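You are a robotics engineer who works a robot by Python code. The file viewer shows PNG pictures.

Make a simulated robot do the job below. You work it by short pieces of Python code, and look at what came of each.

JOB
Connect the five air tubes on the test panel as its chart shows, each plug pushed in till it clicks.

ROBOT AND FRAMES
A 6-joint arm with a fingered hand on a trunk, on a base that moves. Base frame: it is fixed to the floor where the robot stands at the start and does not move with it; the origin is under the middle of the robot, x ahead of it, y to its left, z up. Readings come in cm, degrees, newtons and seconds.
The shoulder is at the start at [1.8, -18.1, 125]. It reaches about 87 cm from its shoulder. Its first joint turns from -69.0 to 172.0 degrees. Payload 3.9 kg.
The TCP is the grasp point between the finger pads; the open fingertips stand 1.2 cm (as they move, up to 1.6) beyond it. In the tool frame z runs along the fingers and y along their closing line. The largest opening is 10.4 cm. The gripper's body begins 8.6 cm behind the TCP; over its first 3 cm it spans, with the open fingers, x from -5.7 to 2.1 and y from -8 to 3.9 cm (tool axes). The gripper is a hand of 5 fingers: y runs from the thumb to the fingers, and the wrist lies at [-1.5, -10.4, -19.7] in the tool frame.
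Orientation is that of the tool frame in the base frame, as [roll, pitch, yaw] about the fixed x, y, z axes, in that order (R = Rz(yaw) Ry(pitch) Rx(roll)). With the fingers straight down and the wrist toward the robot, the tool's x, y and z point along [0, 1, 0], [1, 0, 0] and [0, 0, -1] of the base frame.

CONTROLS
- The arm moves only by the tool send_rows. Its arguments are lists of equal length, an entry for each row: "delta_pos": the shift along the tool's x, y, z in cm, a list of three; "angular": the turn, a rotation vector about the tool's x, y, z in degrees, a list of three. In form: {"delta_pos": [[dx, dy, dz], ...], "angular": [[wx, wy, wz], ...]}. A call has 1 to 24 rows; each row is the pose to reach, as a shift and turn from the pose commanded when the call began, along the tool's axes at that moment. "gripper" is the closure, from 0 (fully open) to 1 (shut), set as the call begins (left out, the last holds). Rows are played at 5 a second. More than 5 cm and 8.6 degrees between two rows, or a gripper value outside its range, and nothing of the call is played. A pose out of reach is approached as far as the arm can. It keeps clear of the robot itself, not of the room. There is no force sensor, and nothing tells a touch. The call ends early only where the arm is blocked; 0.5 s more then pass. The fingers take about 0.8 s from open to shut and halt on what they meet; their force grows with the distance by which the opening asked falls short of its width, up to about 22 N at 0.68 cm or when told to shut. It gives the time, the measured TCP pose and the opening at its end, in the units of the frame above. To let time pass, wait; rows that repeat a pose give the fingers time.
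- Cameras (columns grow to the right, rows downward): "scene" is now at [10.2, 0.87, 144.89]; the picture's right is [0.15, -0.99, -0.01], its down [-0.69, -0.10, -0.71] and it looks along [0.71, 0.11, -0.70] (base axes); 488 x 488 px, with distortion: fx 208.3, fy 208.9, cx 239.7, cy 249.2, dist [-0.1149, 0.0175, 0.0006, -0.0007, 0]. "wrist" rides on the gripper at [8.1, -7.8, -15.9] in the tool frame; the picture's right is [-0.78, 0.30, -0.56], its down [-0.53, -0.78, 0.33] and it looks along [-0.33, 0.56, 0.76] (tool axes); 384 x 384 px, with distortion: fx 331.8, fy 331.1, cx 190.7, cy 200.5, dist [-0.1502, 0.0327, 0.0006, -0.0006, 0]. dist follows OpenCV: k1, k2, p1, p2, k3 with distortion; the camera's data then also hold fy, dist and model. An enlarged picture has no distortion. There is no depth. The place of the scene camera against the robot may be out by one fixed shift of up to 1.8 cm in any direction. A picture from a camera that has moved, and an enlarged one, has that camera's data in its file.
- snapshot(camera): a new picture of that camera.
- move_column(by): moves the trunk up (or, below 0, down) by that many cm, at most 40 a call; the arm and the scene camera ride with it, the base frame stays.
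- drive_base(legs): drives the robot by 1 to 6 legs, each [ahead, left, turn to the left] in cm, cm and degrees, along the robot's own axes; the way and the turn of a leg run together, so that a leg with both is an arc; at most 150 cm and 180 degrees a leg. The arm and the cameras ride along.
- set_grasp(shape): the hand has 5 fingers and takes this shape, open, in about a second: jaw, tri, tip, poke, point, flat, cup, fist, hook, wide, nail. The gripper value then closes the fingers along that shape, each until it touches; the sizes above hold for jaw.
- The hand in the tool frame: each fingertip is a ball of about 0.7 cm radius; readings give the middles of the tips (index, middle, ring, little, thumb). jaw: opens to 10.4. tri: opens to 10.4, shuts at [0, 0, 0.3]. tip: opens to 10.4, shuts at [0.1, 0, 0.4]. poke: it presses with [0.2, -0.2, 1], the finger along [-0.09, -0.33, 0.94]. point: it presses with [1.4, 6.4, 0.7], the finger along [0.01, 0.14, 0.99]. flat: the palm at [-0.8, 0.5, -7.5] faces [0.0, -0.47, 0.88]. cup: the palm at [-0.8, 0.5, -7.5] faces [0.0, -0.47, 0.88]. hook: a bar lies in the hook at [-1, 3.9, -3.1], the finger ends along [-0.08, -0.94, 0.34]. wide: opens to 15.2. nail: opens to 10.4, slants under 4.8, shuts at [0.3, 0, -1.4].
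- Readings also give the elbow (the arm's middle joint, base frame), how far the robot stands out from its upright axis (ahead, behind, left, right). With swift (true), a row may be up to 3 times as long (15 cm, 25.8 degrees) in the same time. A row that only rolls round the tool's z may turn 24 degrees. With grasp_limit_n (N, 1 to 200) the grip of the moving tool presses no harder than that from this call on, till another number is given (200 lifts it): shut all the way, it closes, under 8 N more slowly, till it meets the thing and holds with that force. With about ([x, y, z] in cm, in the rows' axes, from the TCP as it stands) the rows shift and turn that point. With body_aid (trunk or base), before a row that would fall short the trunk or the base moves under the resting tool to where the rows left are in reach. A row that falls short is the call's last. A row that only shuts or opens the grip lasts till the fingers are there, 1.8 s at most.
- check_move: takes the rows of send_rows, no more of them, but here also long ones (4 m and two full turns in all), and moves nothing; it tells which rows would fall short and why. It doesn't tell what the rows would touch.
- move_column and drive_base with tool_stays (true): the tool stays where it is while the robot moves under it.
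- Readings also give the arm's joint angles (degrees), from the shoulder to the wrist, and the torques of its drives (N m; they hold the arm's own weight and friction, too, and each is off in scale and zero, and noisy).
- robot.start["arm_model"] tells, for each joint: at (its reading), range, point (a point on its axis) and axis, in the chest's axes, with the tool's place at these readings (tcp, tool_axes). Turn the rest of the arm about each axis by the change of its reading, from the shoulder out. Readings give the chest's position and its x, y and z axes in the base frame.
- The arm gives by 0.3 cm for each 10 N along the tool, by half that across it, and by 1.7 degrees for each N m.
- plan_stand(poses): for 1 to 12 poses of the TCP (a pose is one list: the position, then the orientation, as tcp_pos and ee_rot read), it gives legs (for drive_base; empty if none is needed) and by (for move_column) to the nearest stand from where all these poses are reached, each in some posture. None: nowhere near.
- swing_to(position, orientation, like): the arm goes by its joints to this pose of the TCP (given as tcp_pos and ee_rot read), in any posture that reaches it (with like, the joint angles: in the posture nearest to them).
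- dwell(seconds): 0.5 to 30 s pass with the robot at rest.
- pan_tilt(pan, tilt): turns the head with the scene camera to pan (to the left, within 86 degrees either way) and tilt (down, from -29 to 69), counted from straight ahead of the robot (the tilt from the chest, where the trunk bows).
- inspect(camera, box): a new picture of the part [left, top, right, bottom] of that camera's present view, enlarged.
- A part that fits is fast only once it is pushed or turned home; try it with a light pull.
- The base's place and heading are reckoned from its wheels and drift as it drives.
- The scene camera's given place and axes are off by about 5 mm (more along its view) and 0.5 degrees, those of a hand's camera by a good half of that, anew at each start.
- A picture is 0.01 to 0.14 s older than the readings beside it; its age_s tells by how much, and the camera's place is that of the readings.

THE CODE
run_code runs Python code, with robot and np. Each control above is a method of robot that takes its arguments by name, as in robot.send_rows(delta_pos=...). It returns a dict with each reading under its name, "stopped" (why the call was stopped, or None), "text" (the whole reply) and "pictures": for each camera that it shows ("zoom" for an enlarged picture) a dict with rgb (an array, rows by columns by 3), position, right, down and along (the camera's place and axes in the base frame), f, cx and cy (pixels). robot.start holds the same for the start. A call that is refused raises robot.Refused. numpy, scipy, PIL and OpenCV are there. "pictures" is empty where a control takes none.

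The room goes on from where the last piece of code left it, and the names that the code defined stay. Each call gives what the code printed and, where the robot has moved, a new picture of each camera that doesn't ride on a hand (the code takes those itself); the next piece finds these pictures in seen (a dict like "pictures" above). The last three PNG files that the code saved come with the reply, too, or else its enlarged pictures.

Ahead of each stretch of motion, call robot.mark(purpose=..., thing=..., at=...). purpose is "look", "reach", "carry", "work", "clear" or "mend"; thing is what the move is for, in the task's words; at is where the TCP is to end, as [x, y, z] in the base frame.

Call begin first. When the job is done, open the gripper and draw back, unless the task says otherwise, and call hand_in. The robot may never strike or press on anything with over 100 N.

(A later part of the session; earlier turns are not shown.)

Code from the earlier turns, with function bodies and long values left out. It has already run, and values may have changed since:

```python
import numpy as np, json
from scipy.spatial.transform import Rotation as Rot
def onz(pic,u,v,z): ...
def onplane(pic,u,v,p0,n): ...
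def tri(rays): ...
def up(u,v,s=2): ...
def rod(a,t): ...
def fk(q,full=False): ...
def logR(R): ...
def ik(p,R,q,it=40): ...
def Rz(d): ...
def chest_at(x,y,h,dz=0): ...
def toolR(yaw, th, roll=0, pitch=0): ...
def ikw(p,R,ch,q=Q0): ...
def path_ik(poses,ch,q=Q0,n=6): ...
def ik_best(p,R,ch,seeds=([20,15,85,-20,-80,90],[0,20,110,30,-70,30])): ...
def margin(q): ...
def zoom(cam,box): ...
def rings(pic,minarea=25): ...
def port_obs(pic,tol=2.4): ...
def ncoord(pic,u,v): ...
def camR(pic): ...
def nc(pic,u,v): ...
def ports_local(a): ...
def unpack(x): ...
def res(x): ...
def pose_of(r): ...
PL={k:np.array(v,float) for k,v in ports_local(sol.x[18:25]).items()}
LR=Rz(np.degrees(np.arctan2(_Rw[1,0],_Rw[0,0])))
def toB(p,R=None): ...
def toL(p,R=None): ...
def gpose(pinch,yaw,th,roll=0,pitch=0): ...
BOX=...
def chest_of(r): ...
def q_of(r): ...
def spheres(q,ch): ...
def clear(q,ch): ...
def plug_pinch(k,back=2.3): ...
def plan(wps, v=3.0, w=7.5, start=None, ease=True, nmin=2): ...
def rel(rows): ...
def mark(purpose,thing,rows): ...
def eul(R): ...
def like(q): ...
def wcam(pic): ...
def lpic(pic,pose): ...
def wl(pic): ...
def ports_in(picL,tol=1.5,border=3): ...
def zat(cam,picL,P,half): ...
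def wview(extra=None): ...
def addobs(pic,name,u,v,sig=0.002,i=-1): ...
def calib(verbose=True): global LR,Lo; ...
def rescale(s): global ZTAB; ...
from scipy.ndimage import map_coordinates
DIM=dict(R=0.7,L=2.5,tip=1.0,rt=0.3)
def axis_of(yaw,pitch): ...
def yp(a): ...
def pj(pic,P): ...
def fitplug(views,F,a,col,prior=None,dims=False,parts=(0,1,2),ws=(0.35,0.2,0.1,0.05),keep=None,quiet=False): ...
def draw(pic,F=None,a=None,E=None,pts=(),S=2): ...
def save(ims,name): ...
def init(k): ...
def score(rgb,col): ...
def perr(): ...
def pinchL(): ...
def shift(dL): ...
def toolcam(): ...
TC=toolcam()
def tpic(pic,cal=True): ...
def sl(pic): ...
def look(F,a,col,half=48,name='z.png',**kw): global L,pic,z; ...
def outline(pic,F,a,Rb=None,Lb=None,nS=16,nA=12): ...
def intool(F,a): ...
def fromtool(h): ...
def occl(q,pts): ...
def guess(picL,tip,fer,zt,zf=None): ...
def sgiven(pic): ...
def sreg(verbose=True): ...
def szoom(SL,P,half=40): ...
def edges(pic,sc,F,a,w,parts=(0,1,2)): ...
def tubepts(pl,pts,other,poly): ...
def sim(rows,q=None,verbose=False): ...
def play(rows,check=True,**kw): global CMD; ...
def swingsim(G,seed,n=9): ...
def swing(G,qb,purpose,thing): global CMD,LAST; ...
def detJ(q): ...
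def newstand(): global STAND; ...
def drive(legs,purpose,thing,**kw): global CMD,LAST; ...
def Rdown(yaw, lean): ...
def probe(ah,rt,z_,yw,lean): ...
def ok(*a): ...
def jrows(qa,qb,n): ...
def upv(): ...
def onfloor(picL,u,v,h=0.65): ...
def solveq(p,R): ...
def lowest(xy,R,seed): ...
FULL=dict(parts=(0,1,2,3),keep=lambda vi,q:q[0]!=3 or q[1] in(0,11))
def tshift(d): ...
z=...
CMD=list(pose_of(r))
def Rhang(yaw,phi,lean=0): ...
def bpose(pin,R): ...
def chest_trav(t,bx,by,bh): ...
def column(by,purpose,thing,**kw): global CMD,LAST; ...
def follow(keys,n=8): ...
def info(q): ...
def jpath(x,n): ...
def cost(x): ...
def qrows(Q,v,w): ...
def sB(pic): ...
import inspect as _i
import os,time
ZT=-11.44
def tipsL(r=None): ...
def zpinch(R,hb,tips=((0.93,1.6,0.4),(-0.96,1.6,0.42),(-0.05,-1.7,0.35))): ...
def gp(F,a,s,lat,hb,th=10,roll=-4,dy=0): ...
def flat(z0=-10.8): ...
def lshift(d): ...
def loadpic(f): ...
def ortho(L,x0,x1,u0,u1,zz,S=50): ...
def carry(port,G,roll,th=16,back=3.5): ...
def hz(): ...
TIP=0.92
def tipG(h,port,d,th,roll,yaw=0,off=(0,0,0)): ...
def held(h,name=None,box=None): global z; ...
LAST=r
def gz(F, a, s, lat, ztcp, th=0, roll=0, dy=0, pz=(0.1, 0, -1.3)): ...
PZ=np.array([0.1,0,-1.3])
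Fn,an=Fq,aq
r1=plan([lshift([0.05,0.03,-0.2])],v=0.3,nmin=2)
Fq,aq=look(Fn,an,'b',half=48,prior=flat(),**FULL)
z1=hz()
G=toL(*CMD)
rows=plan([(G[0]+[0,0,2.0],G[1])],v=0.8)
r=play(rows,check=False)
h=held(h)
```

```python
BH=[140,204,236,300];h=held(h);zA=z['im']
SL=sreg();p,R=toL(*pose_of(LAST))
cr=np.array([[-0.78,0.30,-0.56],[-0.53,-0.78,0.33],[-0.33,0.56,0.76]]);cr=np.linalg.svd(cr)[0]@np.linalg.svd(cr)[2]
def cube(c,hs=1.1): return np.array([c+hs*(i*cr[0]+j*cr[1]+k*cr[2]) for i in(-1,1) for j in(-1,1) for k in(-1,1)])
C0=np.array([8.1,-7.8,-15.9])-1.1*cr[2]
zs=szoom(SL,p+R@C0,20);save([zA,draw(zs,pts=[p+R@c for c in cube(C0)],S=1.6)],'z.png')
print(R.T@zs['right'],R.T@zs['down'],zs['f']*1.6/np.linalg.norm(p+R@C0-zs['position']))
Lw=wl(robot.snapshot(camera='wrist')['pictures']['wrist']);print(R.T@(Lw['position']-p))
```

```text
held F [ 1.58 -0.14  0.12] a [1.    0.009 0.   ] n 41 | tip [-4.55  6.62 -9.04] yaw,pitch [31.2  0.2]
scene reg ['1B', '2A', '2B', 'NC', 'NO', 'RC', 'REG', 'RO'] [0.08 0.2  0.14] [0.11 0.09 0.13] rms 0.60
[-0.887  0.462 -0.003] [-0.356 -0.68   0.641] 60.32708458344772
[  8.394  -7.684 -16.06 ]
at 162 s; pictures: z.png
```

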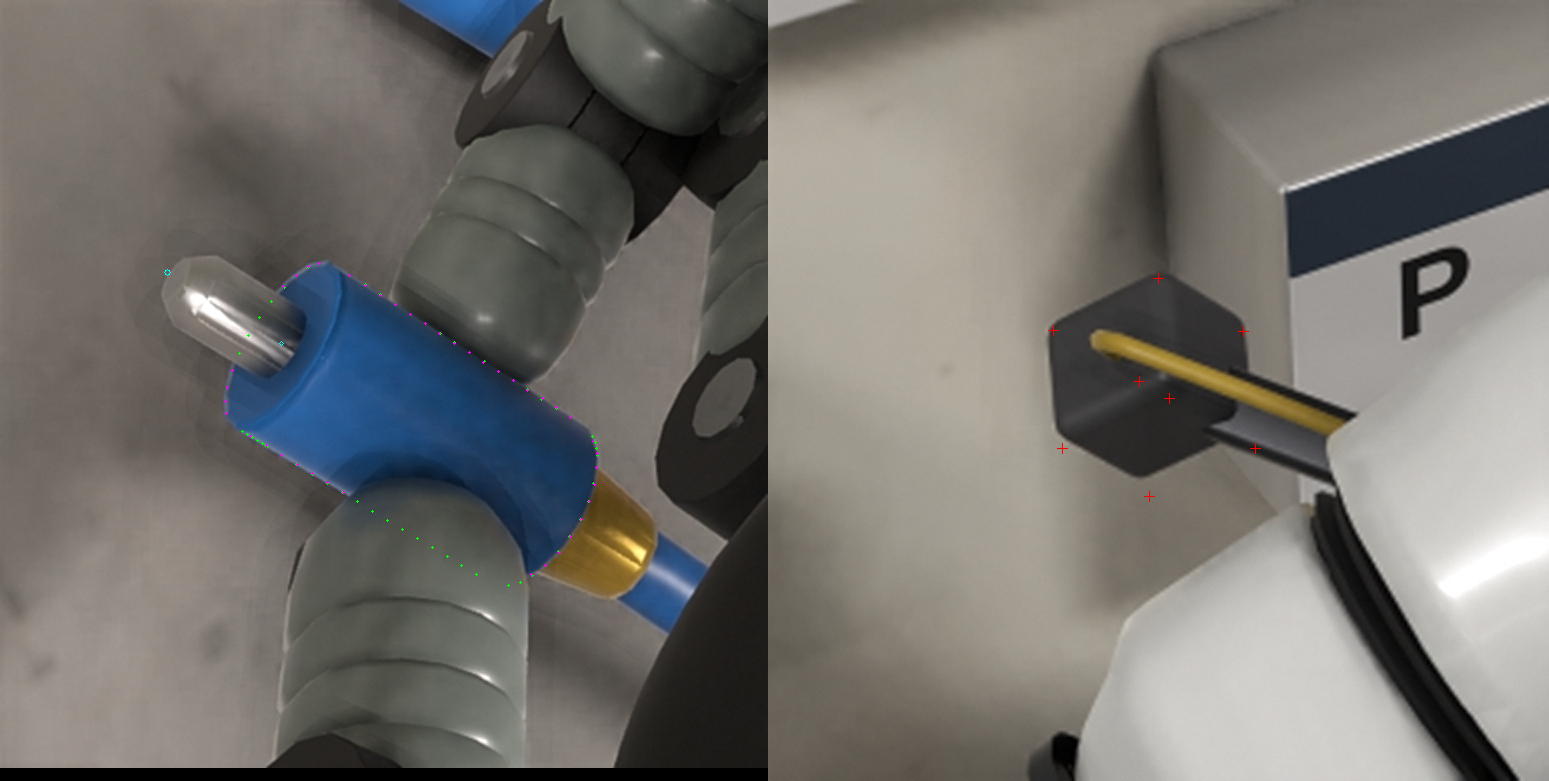

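```python
CC=C0+[0.15,0.1,-0.15];CUBE=cube(CC)
def boxd(P,names=None):
    return min((float(np.linalg.norm(np.maximum(0,np.maximum(lo-P,P-hi)),axis=1).min()-max(0,np.minimum(P-lo,hi-P).min(1).max())),b) for b,(lo,hi) in BOX.items() if names is None or b in names)
def insR(h,roll,gap=0.3,minlean=0):
    # tool orientation: plug axis as near to +x as the hand camera allows with the plug's front at the face
    a=h[1];R0=toolR(0,0,roll);v=R0@a;ax=np.cross(v,[1,0,0]);R0=Rot.from_rotvec(ax/max(np.linalg.norm(ax),1e-9)*np.arccos(v[0])).as_matrix()@R0
    c=R0@(CC-PZ-h[0]);ax=np.cross(c,[-1,0,0]);ax/=np.linalg.norm(ax)
    for m in np.arange(minlean,40,0.25):
        R=Rot.from_rotvec(ax*np.radians(m)).as_matrix()@R0
        if ((CUBE-PZ-h[0])@R.T)[:,0].max()<5.0-gap: break
    return R,m
def tipP(h,port,d,R,off=(0,0,0)): return PL[port]+np.array([-d,0,0])+np.array(off)-R@(PZ+h[0]+TIP*h[1]),R
def cubeclear(rows): return min(boxd(toL(p,R)[0]+CUBE@toL(p,R)[1].T) for p,R in rows)
R1,m=insR(h,27);print('lean',m,yp(R1@h[1]),boxd(tipP(h,'1A',-0.92,R1)[0]+CUBE@R1.T,['nest','rail','rod1']))
G=toL(*CMD)
wp=[gpose(PL['1A']+[-7.6,0,-4.5],16,10,16),tipP(h,'1A',4.2,R1,[0,0,-0.4]),tipP(h,'1A',0.8,R1)]
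rows=plan(wp,v=1.5,w=5);sim.need=-1.0;sim(rows);print(cubeclear(rows))
if sim.ok and cubeclear(rows)[0]>0.6:
    mark('carry','blue air tube plug',rows);r=play(rows[:6],grasp_limit_n=12);print(r['fingertips']);h=held(h);zA=z['im']
    if r['finger_gap']>0.3:
        r=play(rows[6:]);print(r['fingertips']);h=held(h)
    save([zA,z['im']],'z.png')
```

```text
lean 12.0 [ 0.138 11.999] (0.8236694870729986, 'nest')
rows 12 clear (0.0, 'cam', 'nest') margin 6 err 0.01 maxdq 5 q2max 22 q [  44.   19.   76.    7. -106.   81.] OK
(0.8236694870729959, 'nest')
rows 6 clear (0.8, 'cam', 'nest') margin 12 err 0.00 maxdq 4 q2max 18 q [  33.   18.   87.   -0. -103.   71.] OK
t 163.7 pinch [-7.75  4.62 -4.35] err [-0.15 -0.18  0.04] [-0.2  0.1  0.1] gap 0.62 q [  33.   17.   88.   -1. -104.   71.] stopped None
[[0.48, 0.95, -1.33], [-0.78, -0.31, -5.96], [-2.52, -0.39, -6.49], [-3.71, -0.49, -7.01], [0.29, -1.38, -1.52]]
held F [ 1.59 -0.16  0.19] a [ 0.956 -0.005  0.294] n 24 | tip [-5.38  5.46 -4.32] yaw,pitch [17.9 -6.7]
rows 6 clear (0.0, 'cam', 'nest') margin 6 err 0.01 maxdq 5 q2max 22 q [  44.   19.   76.    7. -105.   81.] OK
t 165.4 pinch [-3.2   4.45 -0.48] err [ 0.05 -0.16  0.01] [ 0.   0.2 -0.2] gap 0.61 q [  45.   18.   76.    6. -106.   82.] stopped None
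[[0.48, 0.95, -1.33], [-0.78, -0.31, -5.96], [-2.52, -0.39, -6.49], [-3.71, -0.49, -7.01], [0.3, -1.33, -1.5]]
held F [ 1.43 -0.11  0.3 ] a [ 0.996 -0.039  0.085] n 24 | tip [-0.85  4.76 -0.25] yaw,pitch [4.7 8.6]
at 166 s; pictures: scene, z.png
```

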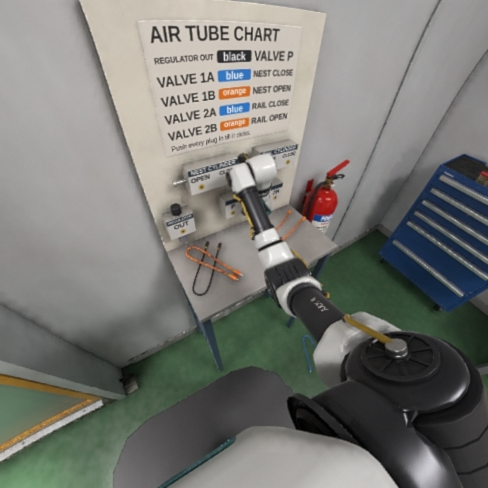

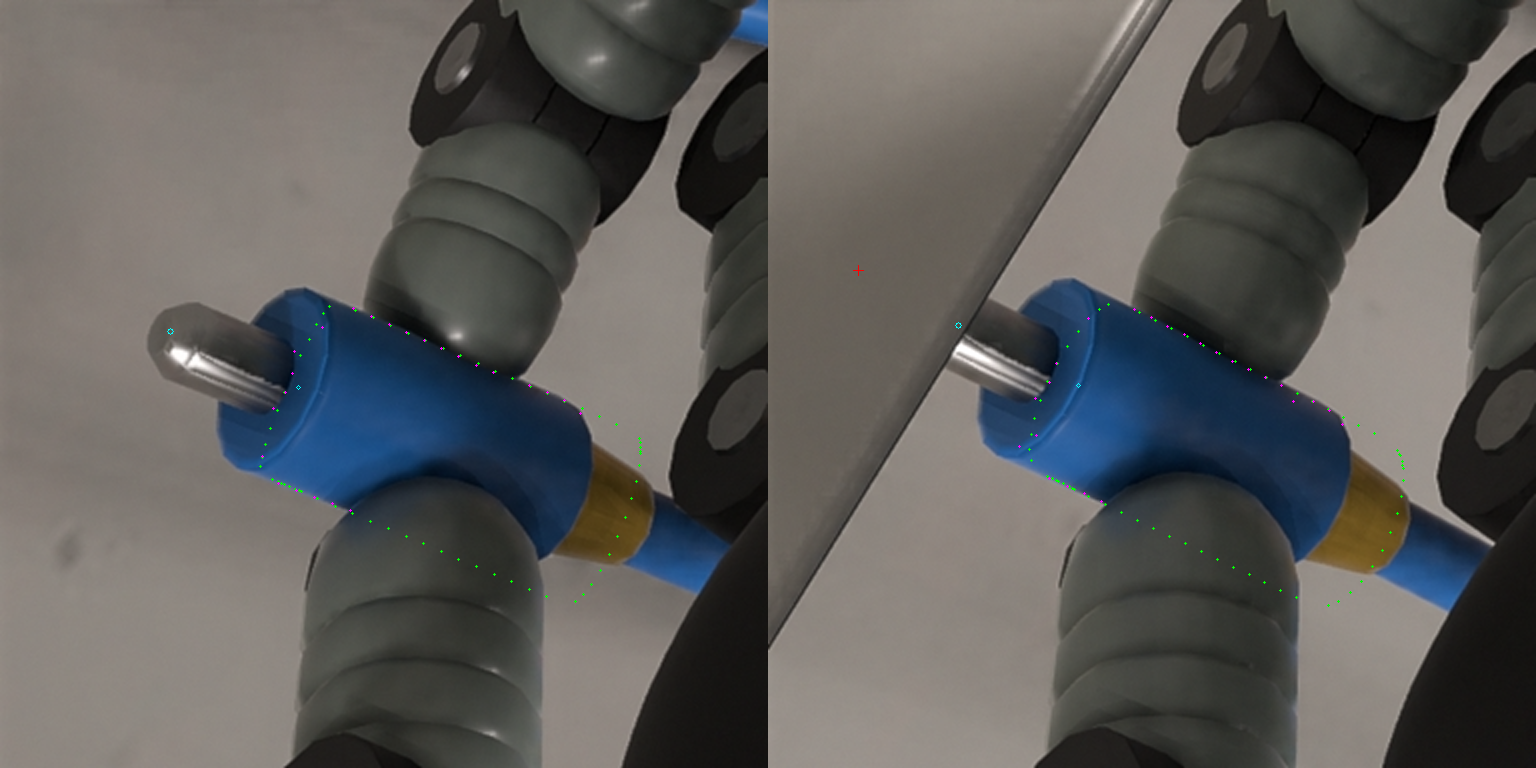

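```python
def refit(zz,h0,col,parts=(0,1,2,3),show=True):
    best=None;pn,R=pinchL()
    ym=(LAST['fingertips'][0][1]+LAST['fingertips'][4][1])/2
    for dth in (0,-12,-24):
        a=Rot.from_euler('y',-dth,degrees=True).as_matrix()@np.array([1,h0[1][1],0.]);a/=np.linalg.norm(a)
        c=np.array([0.3,h0[0][1],0.18]);F=c+a*(h0[0][0]-0.3)
        F,a=fitplug([zz],pn+R@F,R@a,col,parts=parts,ws=(0.3,0.15,0.08,0.04),quiet=True)
        E=fitplug.E[0];O=[pj(zz,o) for o in outline(zz,F,a)];n=sum(abs((O[i][j]-m)@nn)<1.0 for i,j,m,nn in E)
        hh=intool(F,a);print(dth,n,hh[0].round(2),hh[1].round(3))
        if best is None or n>best[0]: best=(n,F,a,E)
    zz['im']=draw(zz,*best[1:]);return intool(best[1],best[2])
h0=(np.array([1.6,-0.12,0.15]),np.array([1,0.,0]))
h=refit(z,h0,'b');F,a=fromtool(h);print('tip',F+TIP*a,yp(a));
zs=szoom(SL,PL['1A']+[-1.5,0,0],20)
save([z['im'],draw(zs,F,a,pts=[PL['1A'],PL['P']],S=1.6)],'z.png')
```

```text
0 41 [ 1.86 -0.22  0.16] [ 0.992 -0.114 -0.055]
-12 27 [ 1.13 -0.12  0.23] [ 0.852 -0.295 -0.432]
-24 29 [ 1.73 -0.23  0.11] [ 0.97  -0.174 -0.173]
tip [-0.501  4.802  0.15 ] [ 5.051 17.783]
at 166 s; pictures: z.png
```

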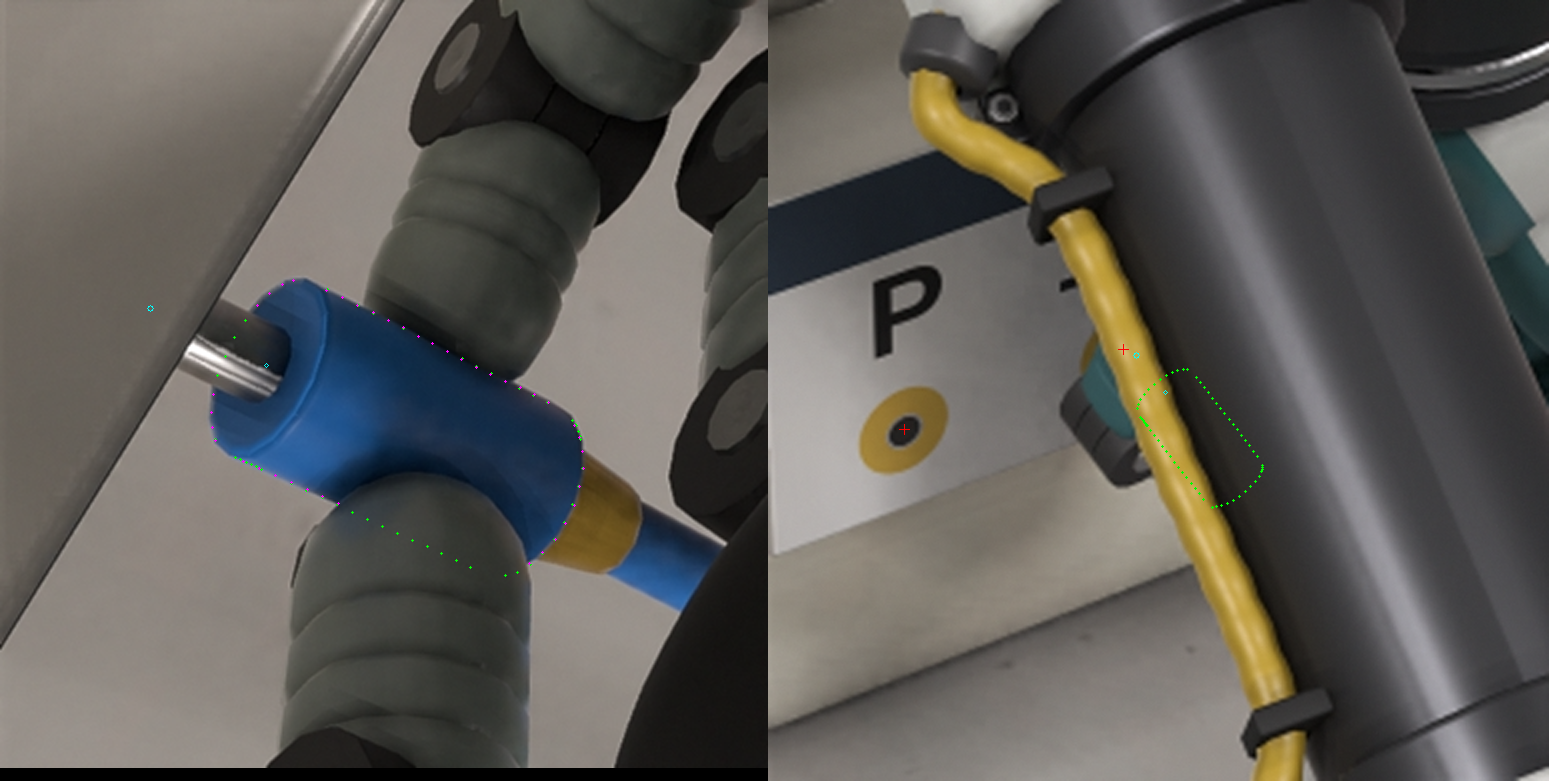

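```python
def tipnow(h): F,a=fromtool(h);return F+TIP*a,a
def track(h,col=None,box=None):
    global z
    z=wl(zoom('wrist',box or BH));F,a=fromtool(h);F,a=fitplug([z],F,a,col or held.col,parts=(0,1,2,3),ws=(0.25,0.12,0.06,0.04),quiet=True);h2=intool(F,a)
    E=fitplug.E[0];O=[pj(z,o) for o in outline(z,F,a)];n=sum(abs((O[i][j]-m)@nn)<1.0 for i,j,m,nn in E);track.n=n
    print('held F',h2[0].round(2),'a',h2[1].round(3),'n',n,'| tip',(F+TIP*a).round(2),'yaw,pitch',np.round(yp(a),1),'tq',LAST['joint torques']);z['im']=draw(z,F,a,E,S=1.5);return h2
print(LAST['joint torques'])
t,a=tipnow(h);d=PL['1A']-t
rows=[shift([0.25,d[1],d[2]]),shift([0.55,d[1],d[2]]),shift([0.85,d[1],d[2]])];mark('work','blue air tube plug into VALVE 1A',rows)
r=play(rows);h=track(h);zA=z['im'];print(r['fingertips'])
save([zA],'z.png')
```

```text
[16.42, 3.92, -1.24, 6.19, -1.11, 0.27, -0.17]
t 166.7 pinch [-2.5   4.35 -0.78] err [-0.1  -0.25 -0.14] [-0.1  0.3 -0.2] gap 0.6 q [  46.   18.   74.    5. -105.   81.] stopped None
held F [ 1.4  -0.27  0.12] a [ 0.979 -0.179 -0.099] n 25 | tip [-0.28  4.77 -0.13] yaw,pitch [ 7.5 21.6] tq [17.02, 3.49, -1.43, 6.88, -1.07, 0.99, -0.09]
[[0.48, 0.95, -1.33], [-0.78, -0.31, -5.96], [-2.52, -0.39, -6.49], [-3.71, -0.49, -7.01], [0.3, -1.33, -1.5]]
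at 167 s; pictures: scene, z.png
```

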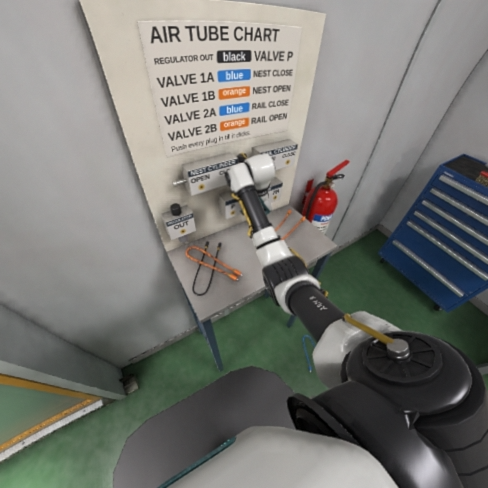

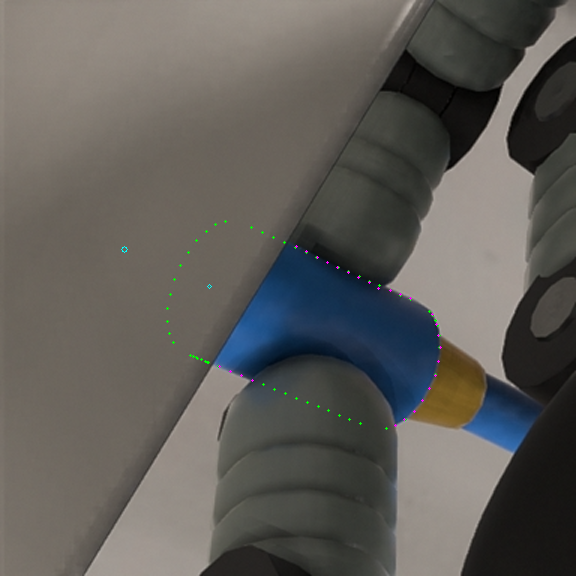

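```python
p,R=toL(*pose_of(LAST));print(R.T@(z['position']-p),np.degrees(logR(R.T@camR(z)@cr)))
pic=robot.snapshot(camera='wrist')['pictures']['wrist'];Lw=wl(pic);print(R.T@(Lw['position']-p),np.degrees(logR(R.T@camR(Lw)@cr)))
pB,RB=pose_of(LAST);print(RB.T@(pic['position']-pB),pic.get('age_s'))
zs=szoom(SL,PL['1A']+[-1.5,0,0],30)
save([draw(Lw,pts=[PL['1A']]),draw(zs,*fromtool(h),S=1.6)],'z.png')
```

```text
[  8.355  -7.662 -16.292] [ 0.415 -0.136  0.185]
[  8.355  -7.662 -16.292] [ 0.415 -0.136  0.185]
[  7.977  -7.792 -16.075] 0.045
at 167 s; pictures: z.png
```

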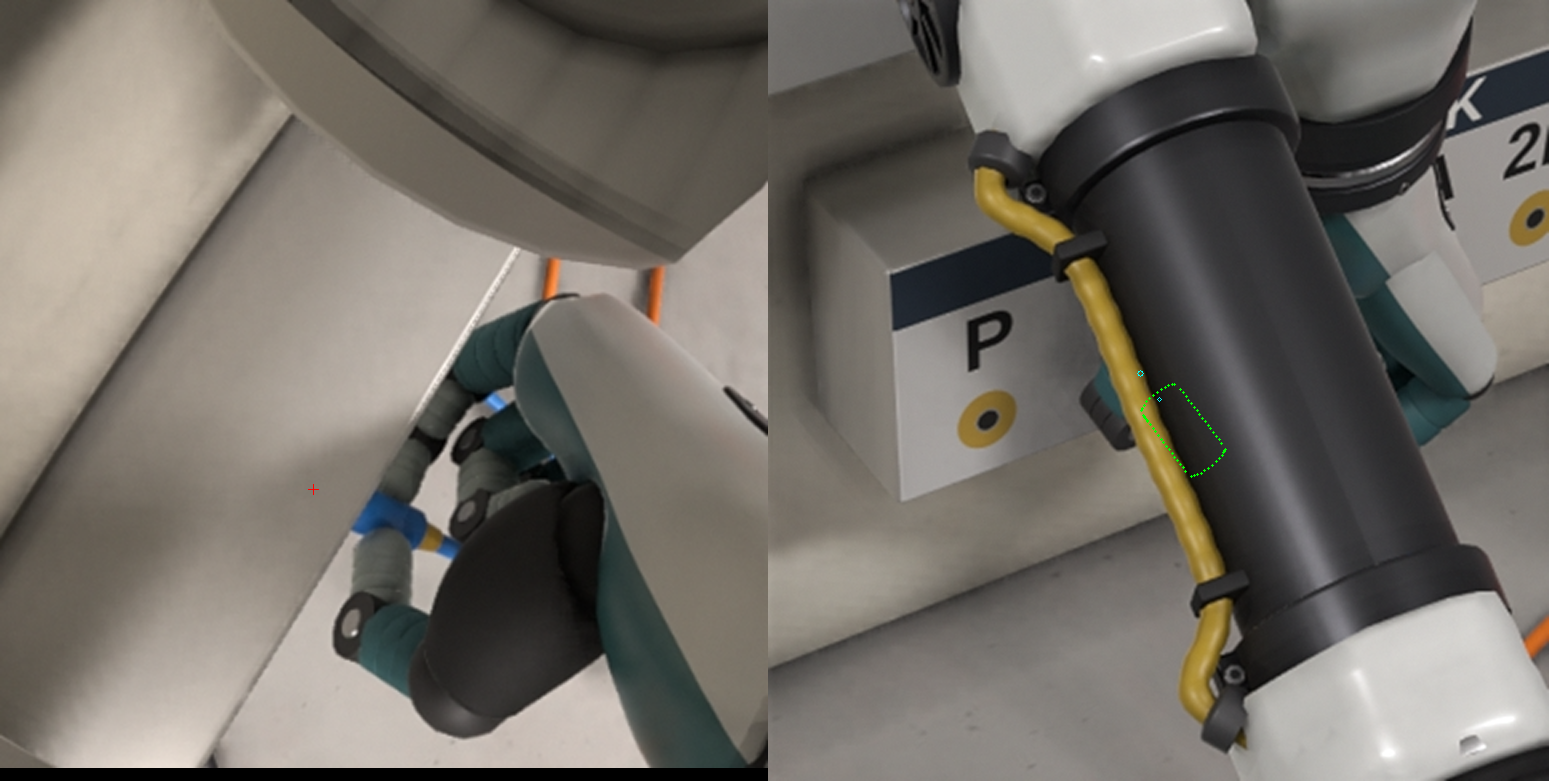

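```python
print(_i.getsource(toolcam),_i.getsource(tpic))
print(LAST['chest position'],LAST['robot x, y, heading'],LAST['joint angles'],LAST['tcp_pos'])
r=robot.dwell(seconds=0.5);LAST=r
print(r['chest position'],r['robot x, y, heading'],r['joint angles'],r['tcp_pos'],r['joint torques'],r['fingertips'],perr(),r['clock'])
h=track(h);p,R=toL(*pose_of(LAST));print(R.T@(z['position']-p),np.degrees(logR(R.T@camR(z)@cr)))
save([z['im']],'z.png')
```

```text
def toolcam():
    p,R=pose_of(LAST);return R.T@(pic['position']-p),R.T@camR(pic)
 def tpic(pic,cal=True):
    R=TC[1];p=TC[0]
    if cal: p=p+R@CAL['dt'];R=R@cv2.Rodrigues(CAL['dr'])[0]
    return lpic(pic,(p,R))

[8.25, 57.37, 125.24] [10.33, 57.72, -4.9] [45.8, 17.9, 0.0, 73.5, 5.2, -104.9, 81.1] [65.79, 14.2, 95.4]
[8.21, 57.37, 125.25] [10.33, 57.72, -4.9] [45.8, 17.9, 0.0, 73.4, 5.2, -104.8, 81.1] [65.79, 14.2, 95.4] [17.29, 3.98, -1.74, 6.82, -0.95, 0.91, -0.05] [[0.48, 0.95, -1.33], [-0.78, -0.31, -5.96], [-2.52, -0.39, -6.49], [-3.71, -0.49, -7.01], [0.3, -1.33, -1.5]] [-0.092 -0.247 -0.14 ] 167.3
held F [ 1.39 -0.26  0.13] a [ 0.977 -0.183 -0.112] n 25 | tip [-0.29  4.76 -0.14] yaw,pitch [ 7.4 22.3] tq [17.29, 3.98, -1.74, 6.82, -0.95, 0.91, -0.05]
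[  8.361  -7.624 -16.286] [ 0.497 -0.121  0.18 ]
at 167 s; pictures: scene, z.png
```

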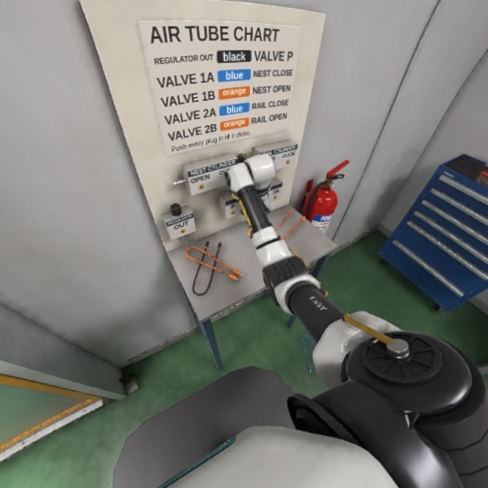

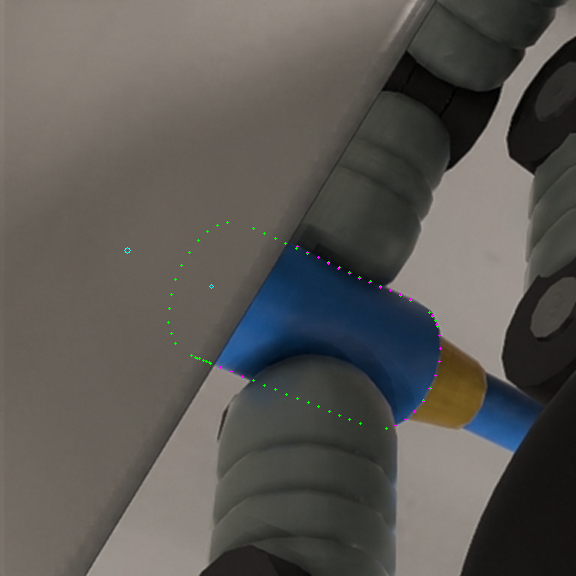

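```python
print(TC)
fs=sorted(f for f in os.listdir('pics') if f.endswith('_zoom.png'))[-14:]
for f in fs:
    d=loadpic(f)
    if d['rgb'].shape[0]!=384: continue
    Lz=wl(d);Rt=camR(d)@TC[1].T;pt=d['position']-Rt@TC[0];pt,Rt=toL(pt,Rt)
    T_=tpic(d);F,a=fitplug([T_],PZ+[1.6,-0.15,0.15],np.array([1,-0.05,-0.03]),'b',parts=(0,1,2,3),ws=(0.3,0.15,0.08,0.04),quiet=True)
    print(f,'cam',Lz['position'].round(2),'pinch',(pt+Rt@PZ).round(2),'F',F.round(2),'rear',(F-DIM['L']*a).round(2),a.round(2),'tipL',(pt+Rt@(F+TIP*a)).round(2),len(fitplug.E[0]))
```

```text
(array([  8.158,  -7.826, -15.798]), array([[-0.777, -0.535, -0.332],
       [ 0.298, -0.777,  0.555],
       [-0.555,  0.331,  0.763]]))
550_zoom.png cam [-3.84 16.33  3.9 ] pinch [ -6.75   5.04 -10.62] F [ 1.84 -0.05 -1.15] rear [-0.47 -0.03 -1.13] [ 1.   -0.01 -0.01] tipL [ -4.52   6.49 -10.76] 52
553_zoom.png cam [-3.77 16.34  3.87] pinch [ -6.69   5.02 -10.63] F [ 1.89 -0.13 -1.07] rear [-0.43 -0.15 -1.13] [1.   0.01 0.02] tipL [ -4.45   6.54 -10.88] 26
555_zoom.png cam [-3.83 16.35  5.68] pinch [-6.78  5.07 -8.85] F [ 1.86 -0.12 -1.03] rear [-0.46 -0.13 -1.03] [1.   0.01 0.  ] tipL [-4.55  6.57 -9.13] 26
556_zoom.png cam [-3.83 16.35  5.68] pinch [-6.78  5.07 -8.85] F [ 1.86 -0.11 -1.02] rear [-0.46 -0.14 -1.04] [1.   0.01 0.01] tipL [-4.55  6.56 -9.13] 26
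558_zoom.png cam [-3.83 16.35  5.68] pinch [-6.78  5.07 -8.85] F [ 1.89 -0.15 -1.11] rear [-0.43 -0.17 -1.1 ] [ 1.    0.01 -0.  ] tipL [-4.55  6.62 -9.04] 41
565_zoom.png cam [-2.84  8.84 13.32] pinch [-7.62  4.49 -4.15] F [ 1.86 -0.38 -1.06] rear [-0.43 -0.02 -0.99] [ 0.99 -0.16 -0.03] tipL [-5.17  5.62 -3.76] 41
567_zoom.png cam [ 1.67  4.62 17.52] pinch [-3.17  4.31 -0.46] F [ 1.92 -0.34 -1.08] rear [-0.37 -0.07 -0.95] [ 0.99 -0.12 -0.06] tipL [-0.5   4.8   0.15] 41
571_zoom.png cam [ 2.1   4.46 17.4 ] pinch [-2.75  4.2  -0.58] F [ 1.71 -0.3  -0.89] rear [-0.56  0.12 -0.66] [ 0.98 -0.18 -0.1 ] tipL [-0.29  4.77 -0.13] 27
576_zoom.png cam [ 2.11  4.46 17.38] pinch [-2.74  4.19 -0.6 ] F [ 1.7 -0.3 -0.9] rear [-0.57  0.13 -0.65] [ 0.98 -0.18 -0.11] tipL [-0.29  4.76 -0.14] 26
at 167 s; pictures: none, as the robot has not moved
```

```python
SL=sreg();zs=szoom(SL,[0,12,3],16)
print(BOX['valve'])
ims=[draw(zs,pts=[np.array(x) for x in [(0,12.3,6),(0,12.3,-1.7),(5,12.3,6),(0,9.6,0)]],S=1.2)]
for f in ['567_zoom.png','576_zoom.png']:
    Lz=wl(loadpic(f));ims.append(draw(Lz,pts=[np.array([0,u,6.0]) for u in np.arange(2,8,0.5)],S=1.5))
save(ims,'z.png')
```

```text
scene reg ['2B', 'NO', 'P', 'RC', 'REG'] [0.05 0.16 0.14] [0.12 0.05 0.13] rms 0.65
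(array([  0.   , -12.096,  -2.112]), array([ 5.76 , 12.096,  6.24 ]))
at 167 s; pictures: z.png
```

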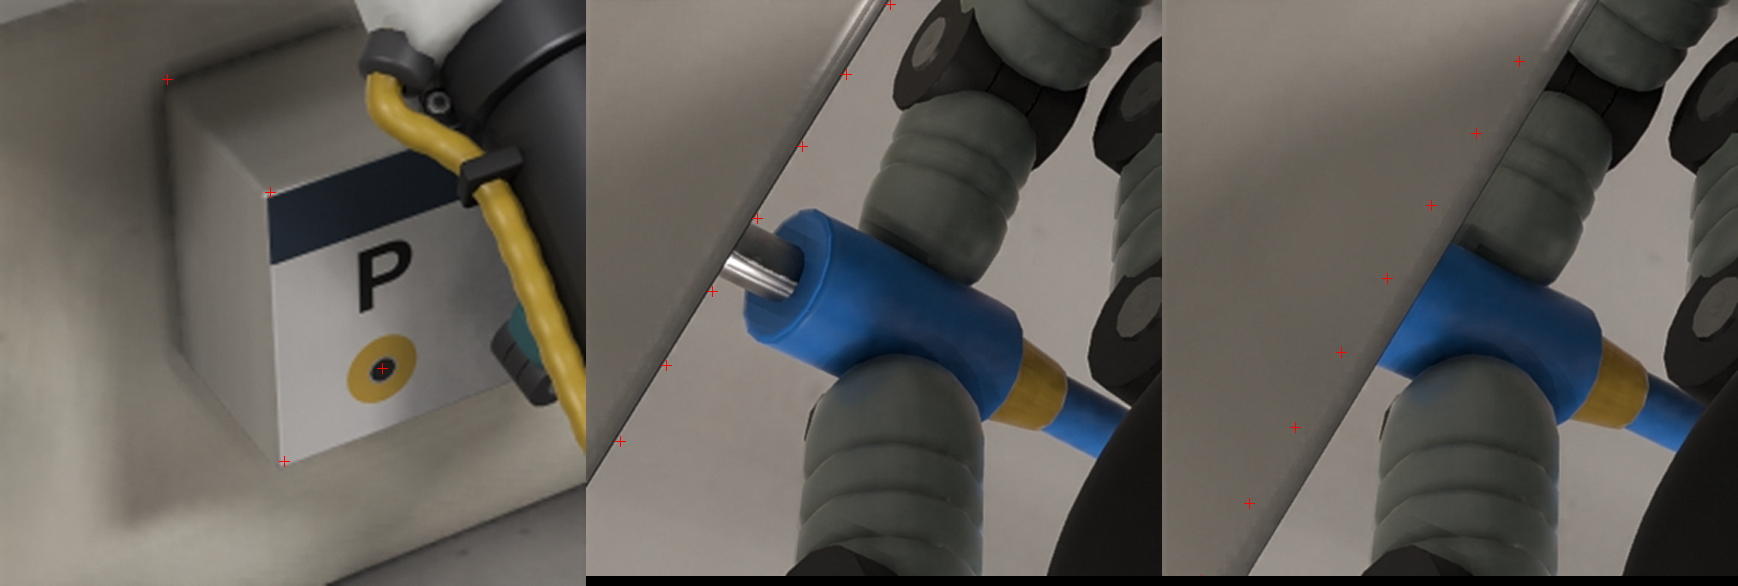

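```python
rows=[shift([0.2,0,0]),shift([0.42,0,0])]
r=play(rows);print(r['fingertips'],r['joint torques']);z=hz()
save([draw(z,pts=[np.array([0,u,6.0]) for u in np.arange(2,8,0.5)])],'z.png')
```

```text
t 168.1 pinch [-2.29  4.28 -0.68] err [-0.31 -0.33 -0.04] [-0.1  0.4 -0.3] gap 0.61 q [  46.   18.   72.    5. -104.   81.] stopped None
[[0.48, 0.95, -1.33], [-0.78, -0.31, -5.96], [-2.52, -0.39, -6.49], [-3.71, -0.49, -7.01], [0.2, -1.33, -1.49]] [19.28, 2.8, -1.37, 8.21, -0.72, 2.19, 0.17]
at 168 s; pictures: scene, z.png
```

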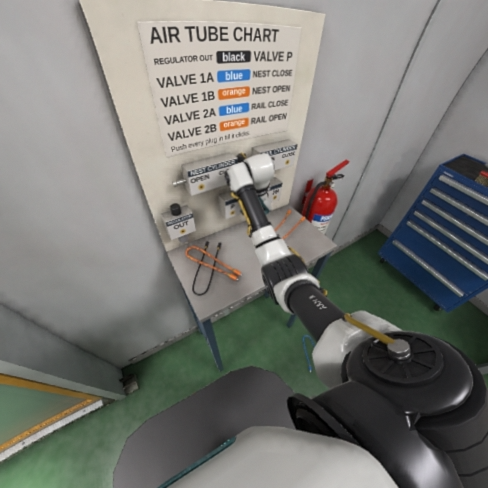

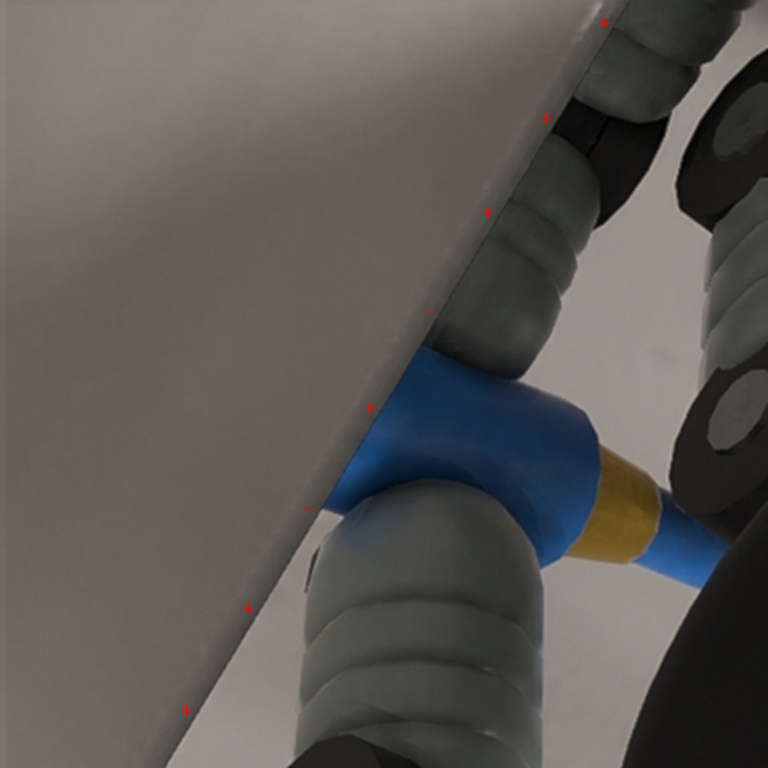

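```python
def force(r,r0,pt=None):
    ch=chest_of(r);p,R,pts,axs=fk(q_of(r),True);P_=p+R@(PZ+[2.4,0,0.2] if pt is None else pt)
    J=np.cross(axs,P_-pts)/100;dt=(np.array(r['joint torques'])-np.array(r0))[[0,1,3,4,5,6]];w=1/np.array([1,1,0.7,0.3,0.3,0.15])
    f=np.linalg.lstsq(J*w[:,None],dt*w,rcond=None)[0];return (LR.T@ch[1]@f).round(1),(dt-J@f).round(1)
T0q=[16.42,3.92,-1.24,6.19,-1.11,0.27,-0.17]
print('pushes with',force(LAST,T0q))
zr=zoom('wrist',[150,220,222,292]);T_=tpic(zr)
def pprior(c=(0.55,-0.17,-1.03),sd=(0.04,0.06)):
    c=np.array(c)
    def f(F,a):
        x=F+a*(c[0]-F[0])/a[0];return np.r_[(x[1]-c[1])/sd[0],(x[2]-c[2])/sd[1]]
    return f
ims=[]
for a0 in ([1,-0.25,-0.1],[1,-0.15,0.1],[1,-0.3,-0.25]):
    a0=np.array(a0)/np.linalg.norm(a0)
    F,a=fitplug([T_],np.array([0.55,-0.17,-1.03])+1.25*a0,a0,'b',prior=pprior(),parts=(0,1,3),ws=(0.2,0.1,0.05,0.03),keep=lambda vi,q:q[2][0]>95-0.65*(q[2][1]-130)+40);print(F,a,F-DIM['L']*a);ims.append(draw(T_,F,a,fitplug.E[0],S=1.5))
save(ims,'z.png')
```

```text
pushes with (array([ 9.1, -0. ,  1.7]), array([-0.7, -0. ,  0.5,  0. , -0. ,  0.1]))
fit F [ 1.67 -0.45 -1.09] yaw,pitch [-14.   -6.8] [] sd [0.04 0.03 0.06 0.73 1.61] n [23] rms 0.86
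[ 1.665 -0.455 -1.092] [ 0.963 -0.241 -0.118] [-0.566  0.103 -0.818]
fit F [ 1.67 -0.45 -1.09] yaw,pitch [-14.   -6.8] [] sd [0.04 0.03 0.06 0.73 1.61] n [23] rms 0.86
[ 1.665 -0.455 -1.092] [ 0.963 -0.241 -0.118] [-0.566  0.103 -0.818]
fit F [ 1.67 -0.45 -1.09] yaw,pitch [-14.   -6.8] [] sd [0.04 0.03 0.06 0.73 1.62] n [23] rms 0.86
[ 1.665 -0.455 -1.092] [ 0.963 -0.241 -0.119] [-0.566  0.103 -0.817]
at 168 s; pictures: z.png
```

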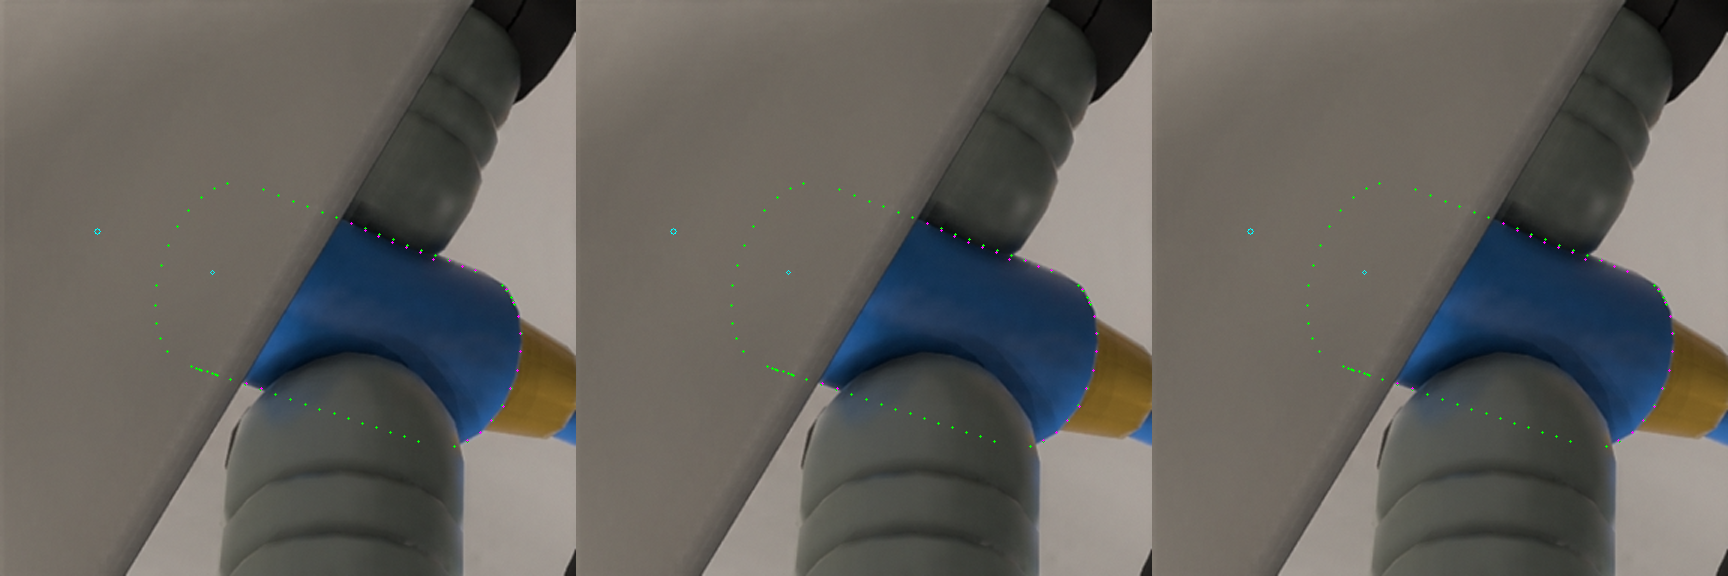

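```python
p,R=toL(*CMD);aL=R@a;print(aL,yp(aL))
d=2.05*(aL-np.array([1,0,0]));print(d)
tgt=np.array([-0.08,d[1],d[2]])
rows=[shift(tgt*s) for s in (0.2,0.45,0.7,0.9,1.0)];print(cubeclear(rows))
r=play(rows);print(r['fingertips'],force(r,T0q));z=hz()
save([draw(z,pts=[np.array([0,u,6.0]) for u in np.arange(2,8,0.5)])],'z.png')
```

```text
[0.894 0.171 0.414] [10.801 24.468]
[-0.217  0.35   0.849]
(0.5305956359418578, 'nest')
rows 5 clear (-0.4, 'cam', 'nest') margin 10 err 0.00 maxdq 1 q2max 18 q [  47.   18.   73.    5. -105.   81.] OK
t 169.3 pinch [-2.21  4.67  0.03] err [-0.15 -0.28 -0.18] [-0.1  0.3 -0.5] gap 0.56 q [  47.   17.   73.    4. -106.   81.] stopped None
[[0.48, 0.95, -1.33], [-0.78, -0.31, -5.96], [-2.52, -0.39, -6.49], [-3.71, -0.49, -7.01], [0.46, -1.27, -1.52]] (array([6.6, 2.5, 3.7]), array([-0.1, -0. ,  0.1,  0. , -0. ,  0.1]))
at 170 s; pictures: scene, z.png
```

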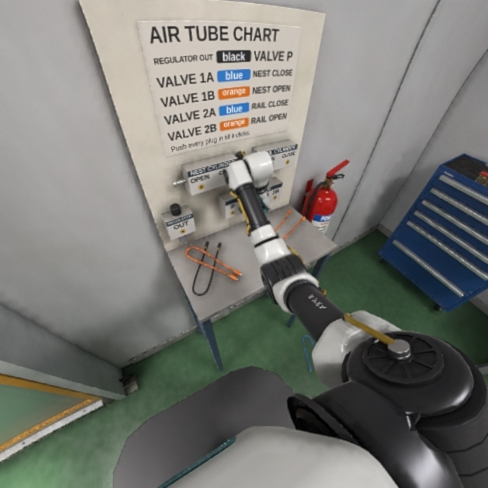

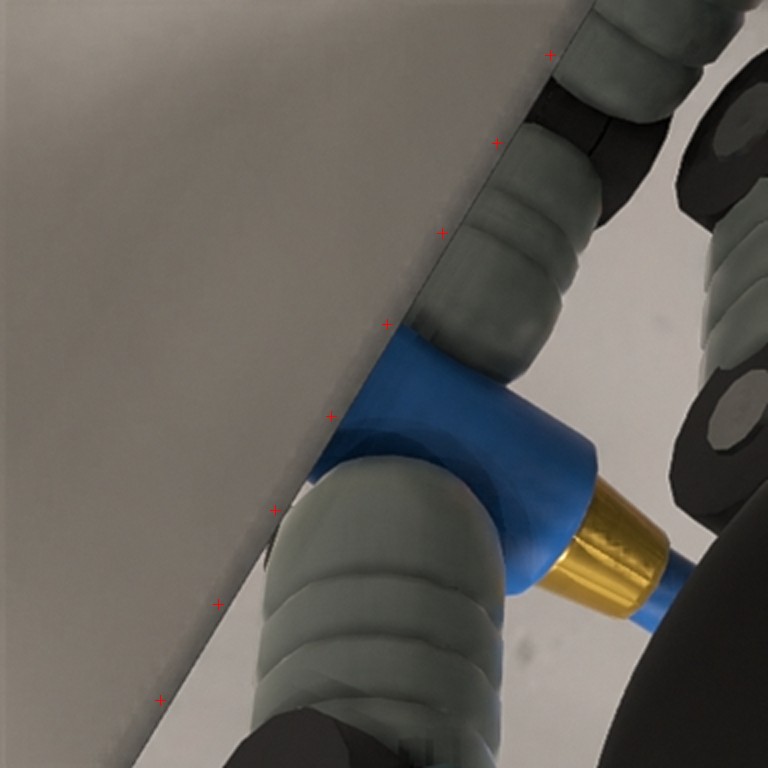

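```python
def edgefit(zz,zt=5.95,us=None,u0=4.8):
    # offset (cm) of the camera along x from the block's top edge: + means the camera is farther in than its place says
    P_=np.array([[0,u,zt] for u in (u0+np.arange(-3,3.01,0.1))]);U=pj(zz,P_);U2=pj(zz,P_-[0.1,0,0]);g=zz['rgb'].astype(float).sum(2)/3;N=g.shape[0]
    ok=(U>25).all(1)&(U<N-25).all(1);ds=np.arange(-0.45,0.45,0.004);pr=[]
    for d_ in ds:
        V=U[ok]+(U2-U)[ok]*d_/0.1;pr.append(map_coordinates(g,[V[:,1],V[:,0]],order=1,mode='nearest'))
    pr=np.array(pr);gr=np.abs(pr[4:]-pr[:-4]);sc=np.minimum(gr,25).mean(1);return ds[2+np.argmax(sc)]
def inport(a0,F0=None,u0=4.8,zt=5.95,box=(150,220,222,292)):
    global z
    zr=zoom('wrist',box);z=wl(zr);dx=edgefit(z,zt,u0=u0);z['position']=z['position']+[dx,0,0];T_=tpic(zr)
    U=pj(z,np.array([[0,u0-1,zt],[0,u0+1,zt]]));n_=np.array([U[1,1]-U[0,1],U[0,0]-U[1,0]]);n_/=np.linalg.norm(n_)
    ft=np.array(LAST['fingertips']);c=np.array([(ft[0,0]+ft[4,0])/2+0.16,(ft[0,1]+ft[4,1])/2+0.02,-1.05])
    a0=np.array(a0,float)/np.linalg.norm(a0);F0=c+1.2*a0 if F0 is None else F0
    F,a=fitplug([T_],F0,a0,held.col,prior=pprior(c),parts=(0,1,3),ws=(0.3,0.15,0.08,0.04),keep=lambda vi,q:(q[2]-U[0])@n_>4,quiet=True)
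    Rt=camR(z)@camR(T_).T;pt=z['position']-Rt@T_['position'];FL=pt+Rt@F;aL=Rt@a
    print('edge dx %.2f'%dx,'tool F',F.round(2),a.round(2),'n',len(fitplug.E[0]),'| local F',FL.round(2),'tip',(FL+TIP*aL).round(2),'yaw,pitch',np.round(yp(aL),1))
    z['im']=draw(z,FL,aL,fitplug.E[0],pts=[np.array([0,u,zt]) for u in u0+np.arange(-2,2.1,0.5)]);return F,a,FL,aL
F,a,FL,aL=inport([1,0.1,0.15]);save([z['im']],'z.png')
```

```text
edge dx 0.05 tool F [ 1.79 -0.15 -0.88] [1.   0.02 0.06] n 24 | local F [-0.6   4.91  0.17] tip [0.31 4.92 0.3 ] yaw,pitch [0.6 7.8]
at 170 s; pictures: z.png
```

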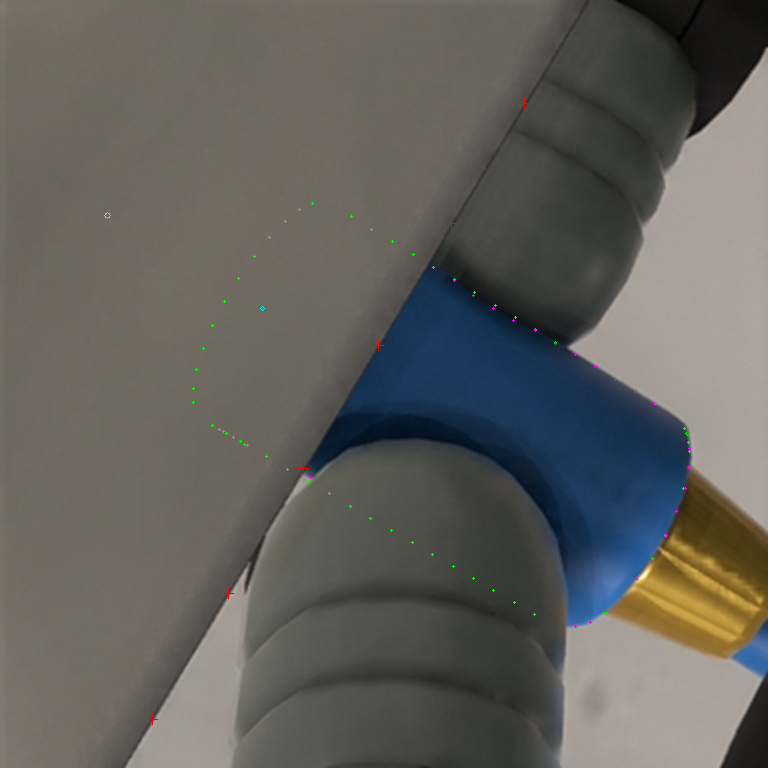

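```python
rows=[shift([0.2,-0.03,-0.02]),shift([0.42,-0.06,-0.04])];print(cubeclear(rows))
r=play(rows);print(r['fingertips'],force(r,T0q))
F,a,FL,aL=inport(a,F);save([z['im']],'z.png')
```

```text
(0.4145009222811771, 'panel')
t 170.7 pinch [-2.14  4.62  0.05] err [-0.49 -0.27 -0.12] [-0.1  0.3 -0.5] gap 0.56 q [  48.   17.   72.    4. -105.   81.] stopped None
[[0.48, 0.95, -1.33], [-0.78, -0.31, -5.96], [-2.52, -0.39, -6.49], [-3.71, -0.49, -7.01], [0.43, -1.29, -1.43]] (array([9.8, 2.4, 1.6]), array([-0.1,  0.6,  0.1,  0.2, -0. ,  0. ]))
edge dx 0.10 tool F [ 1.6  -0.21 -0.88] [ 1.   -0.01  0.08] n 22 | local F [-0.52  4.7   0.16] tip [0.39 4.74 0.29] yaw,pitch [2.6 8. ]
at 171 s; pictures: scene, z.png
```

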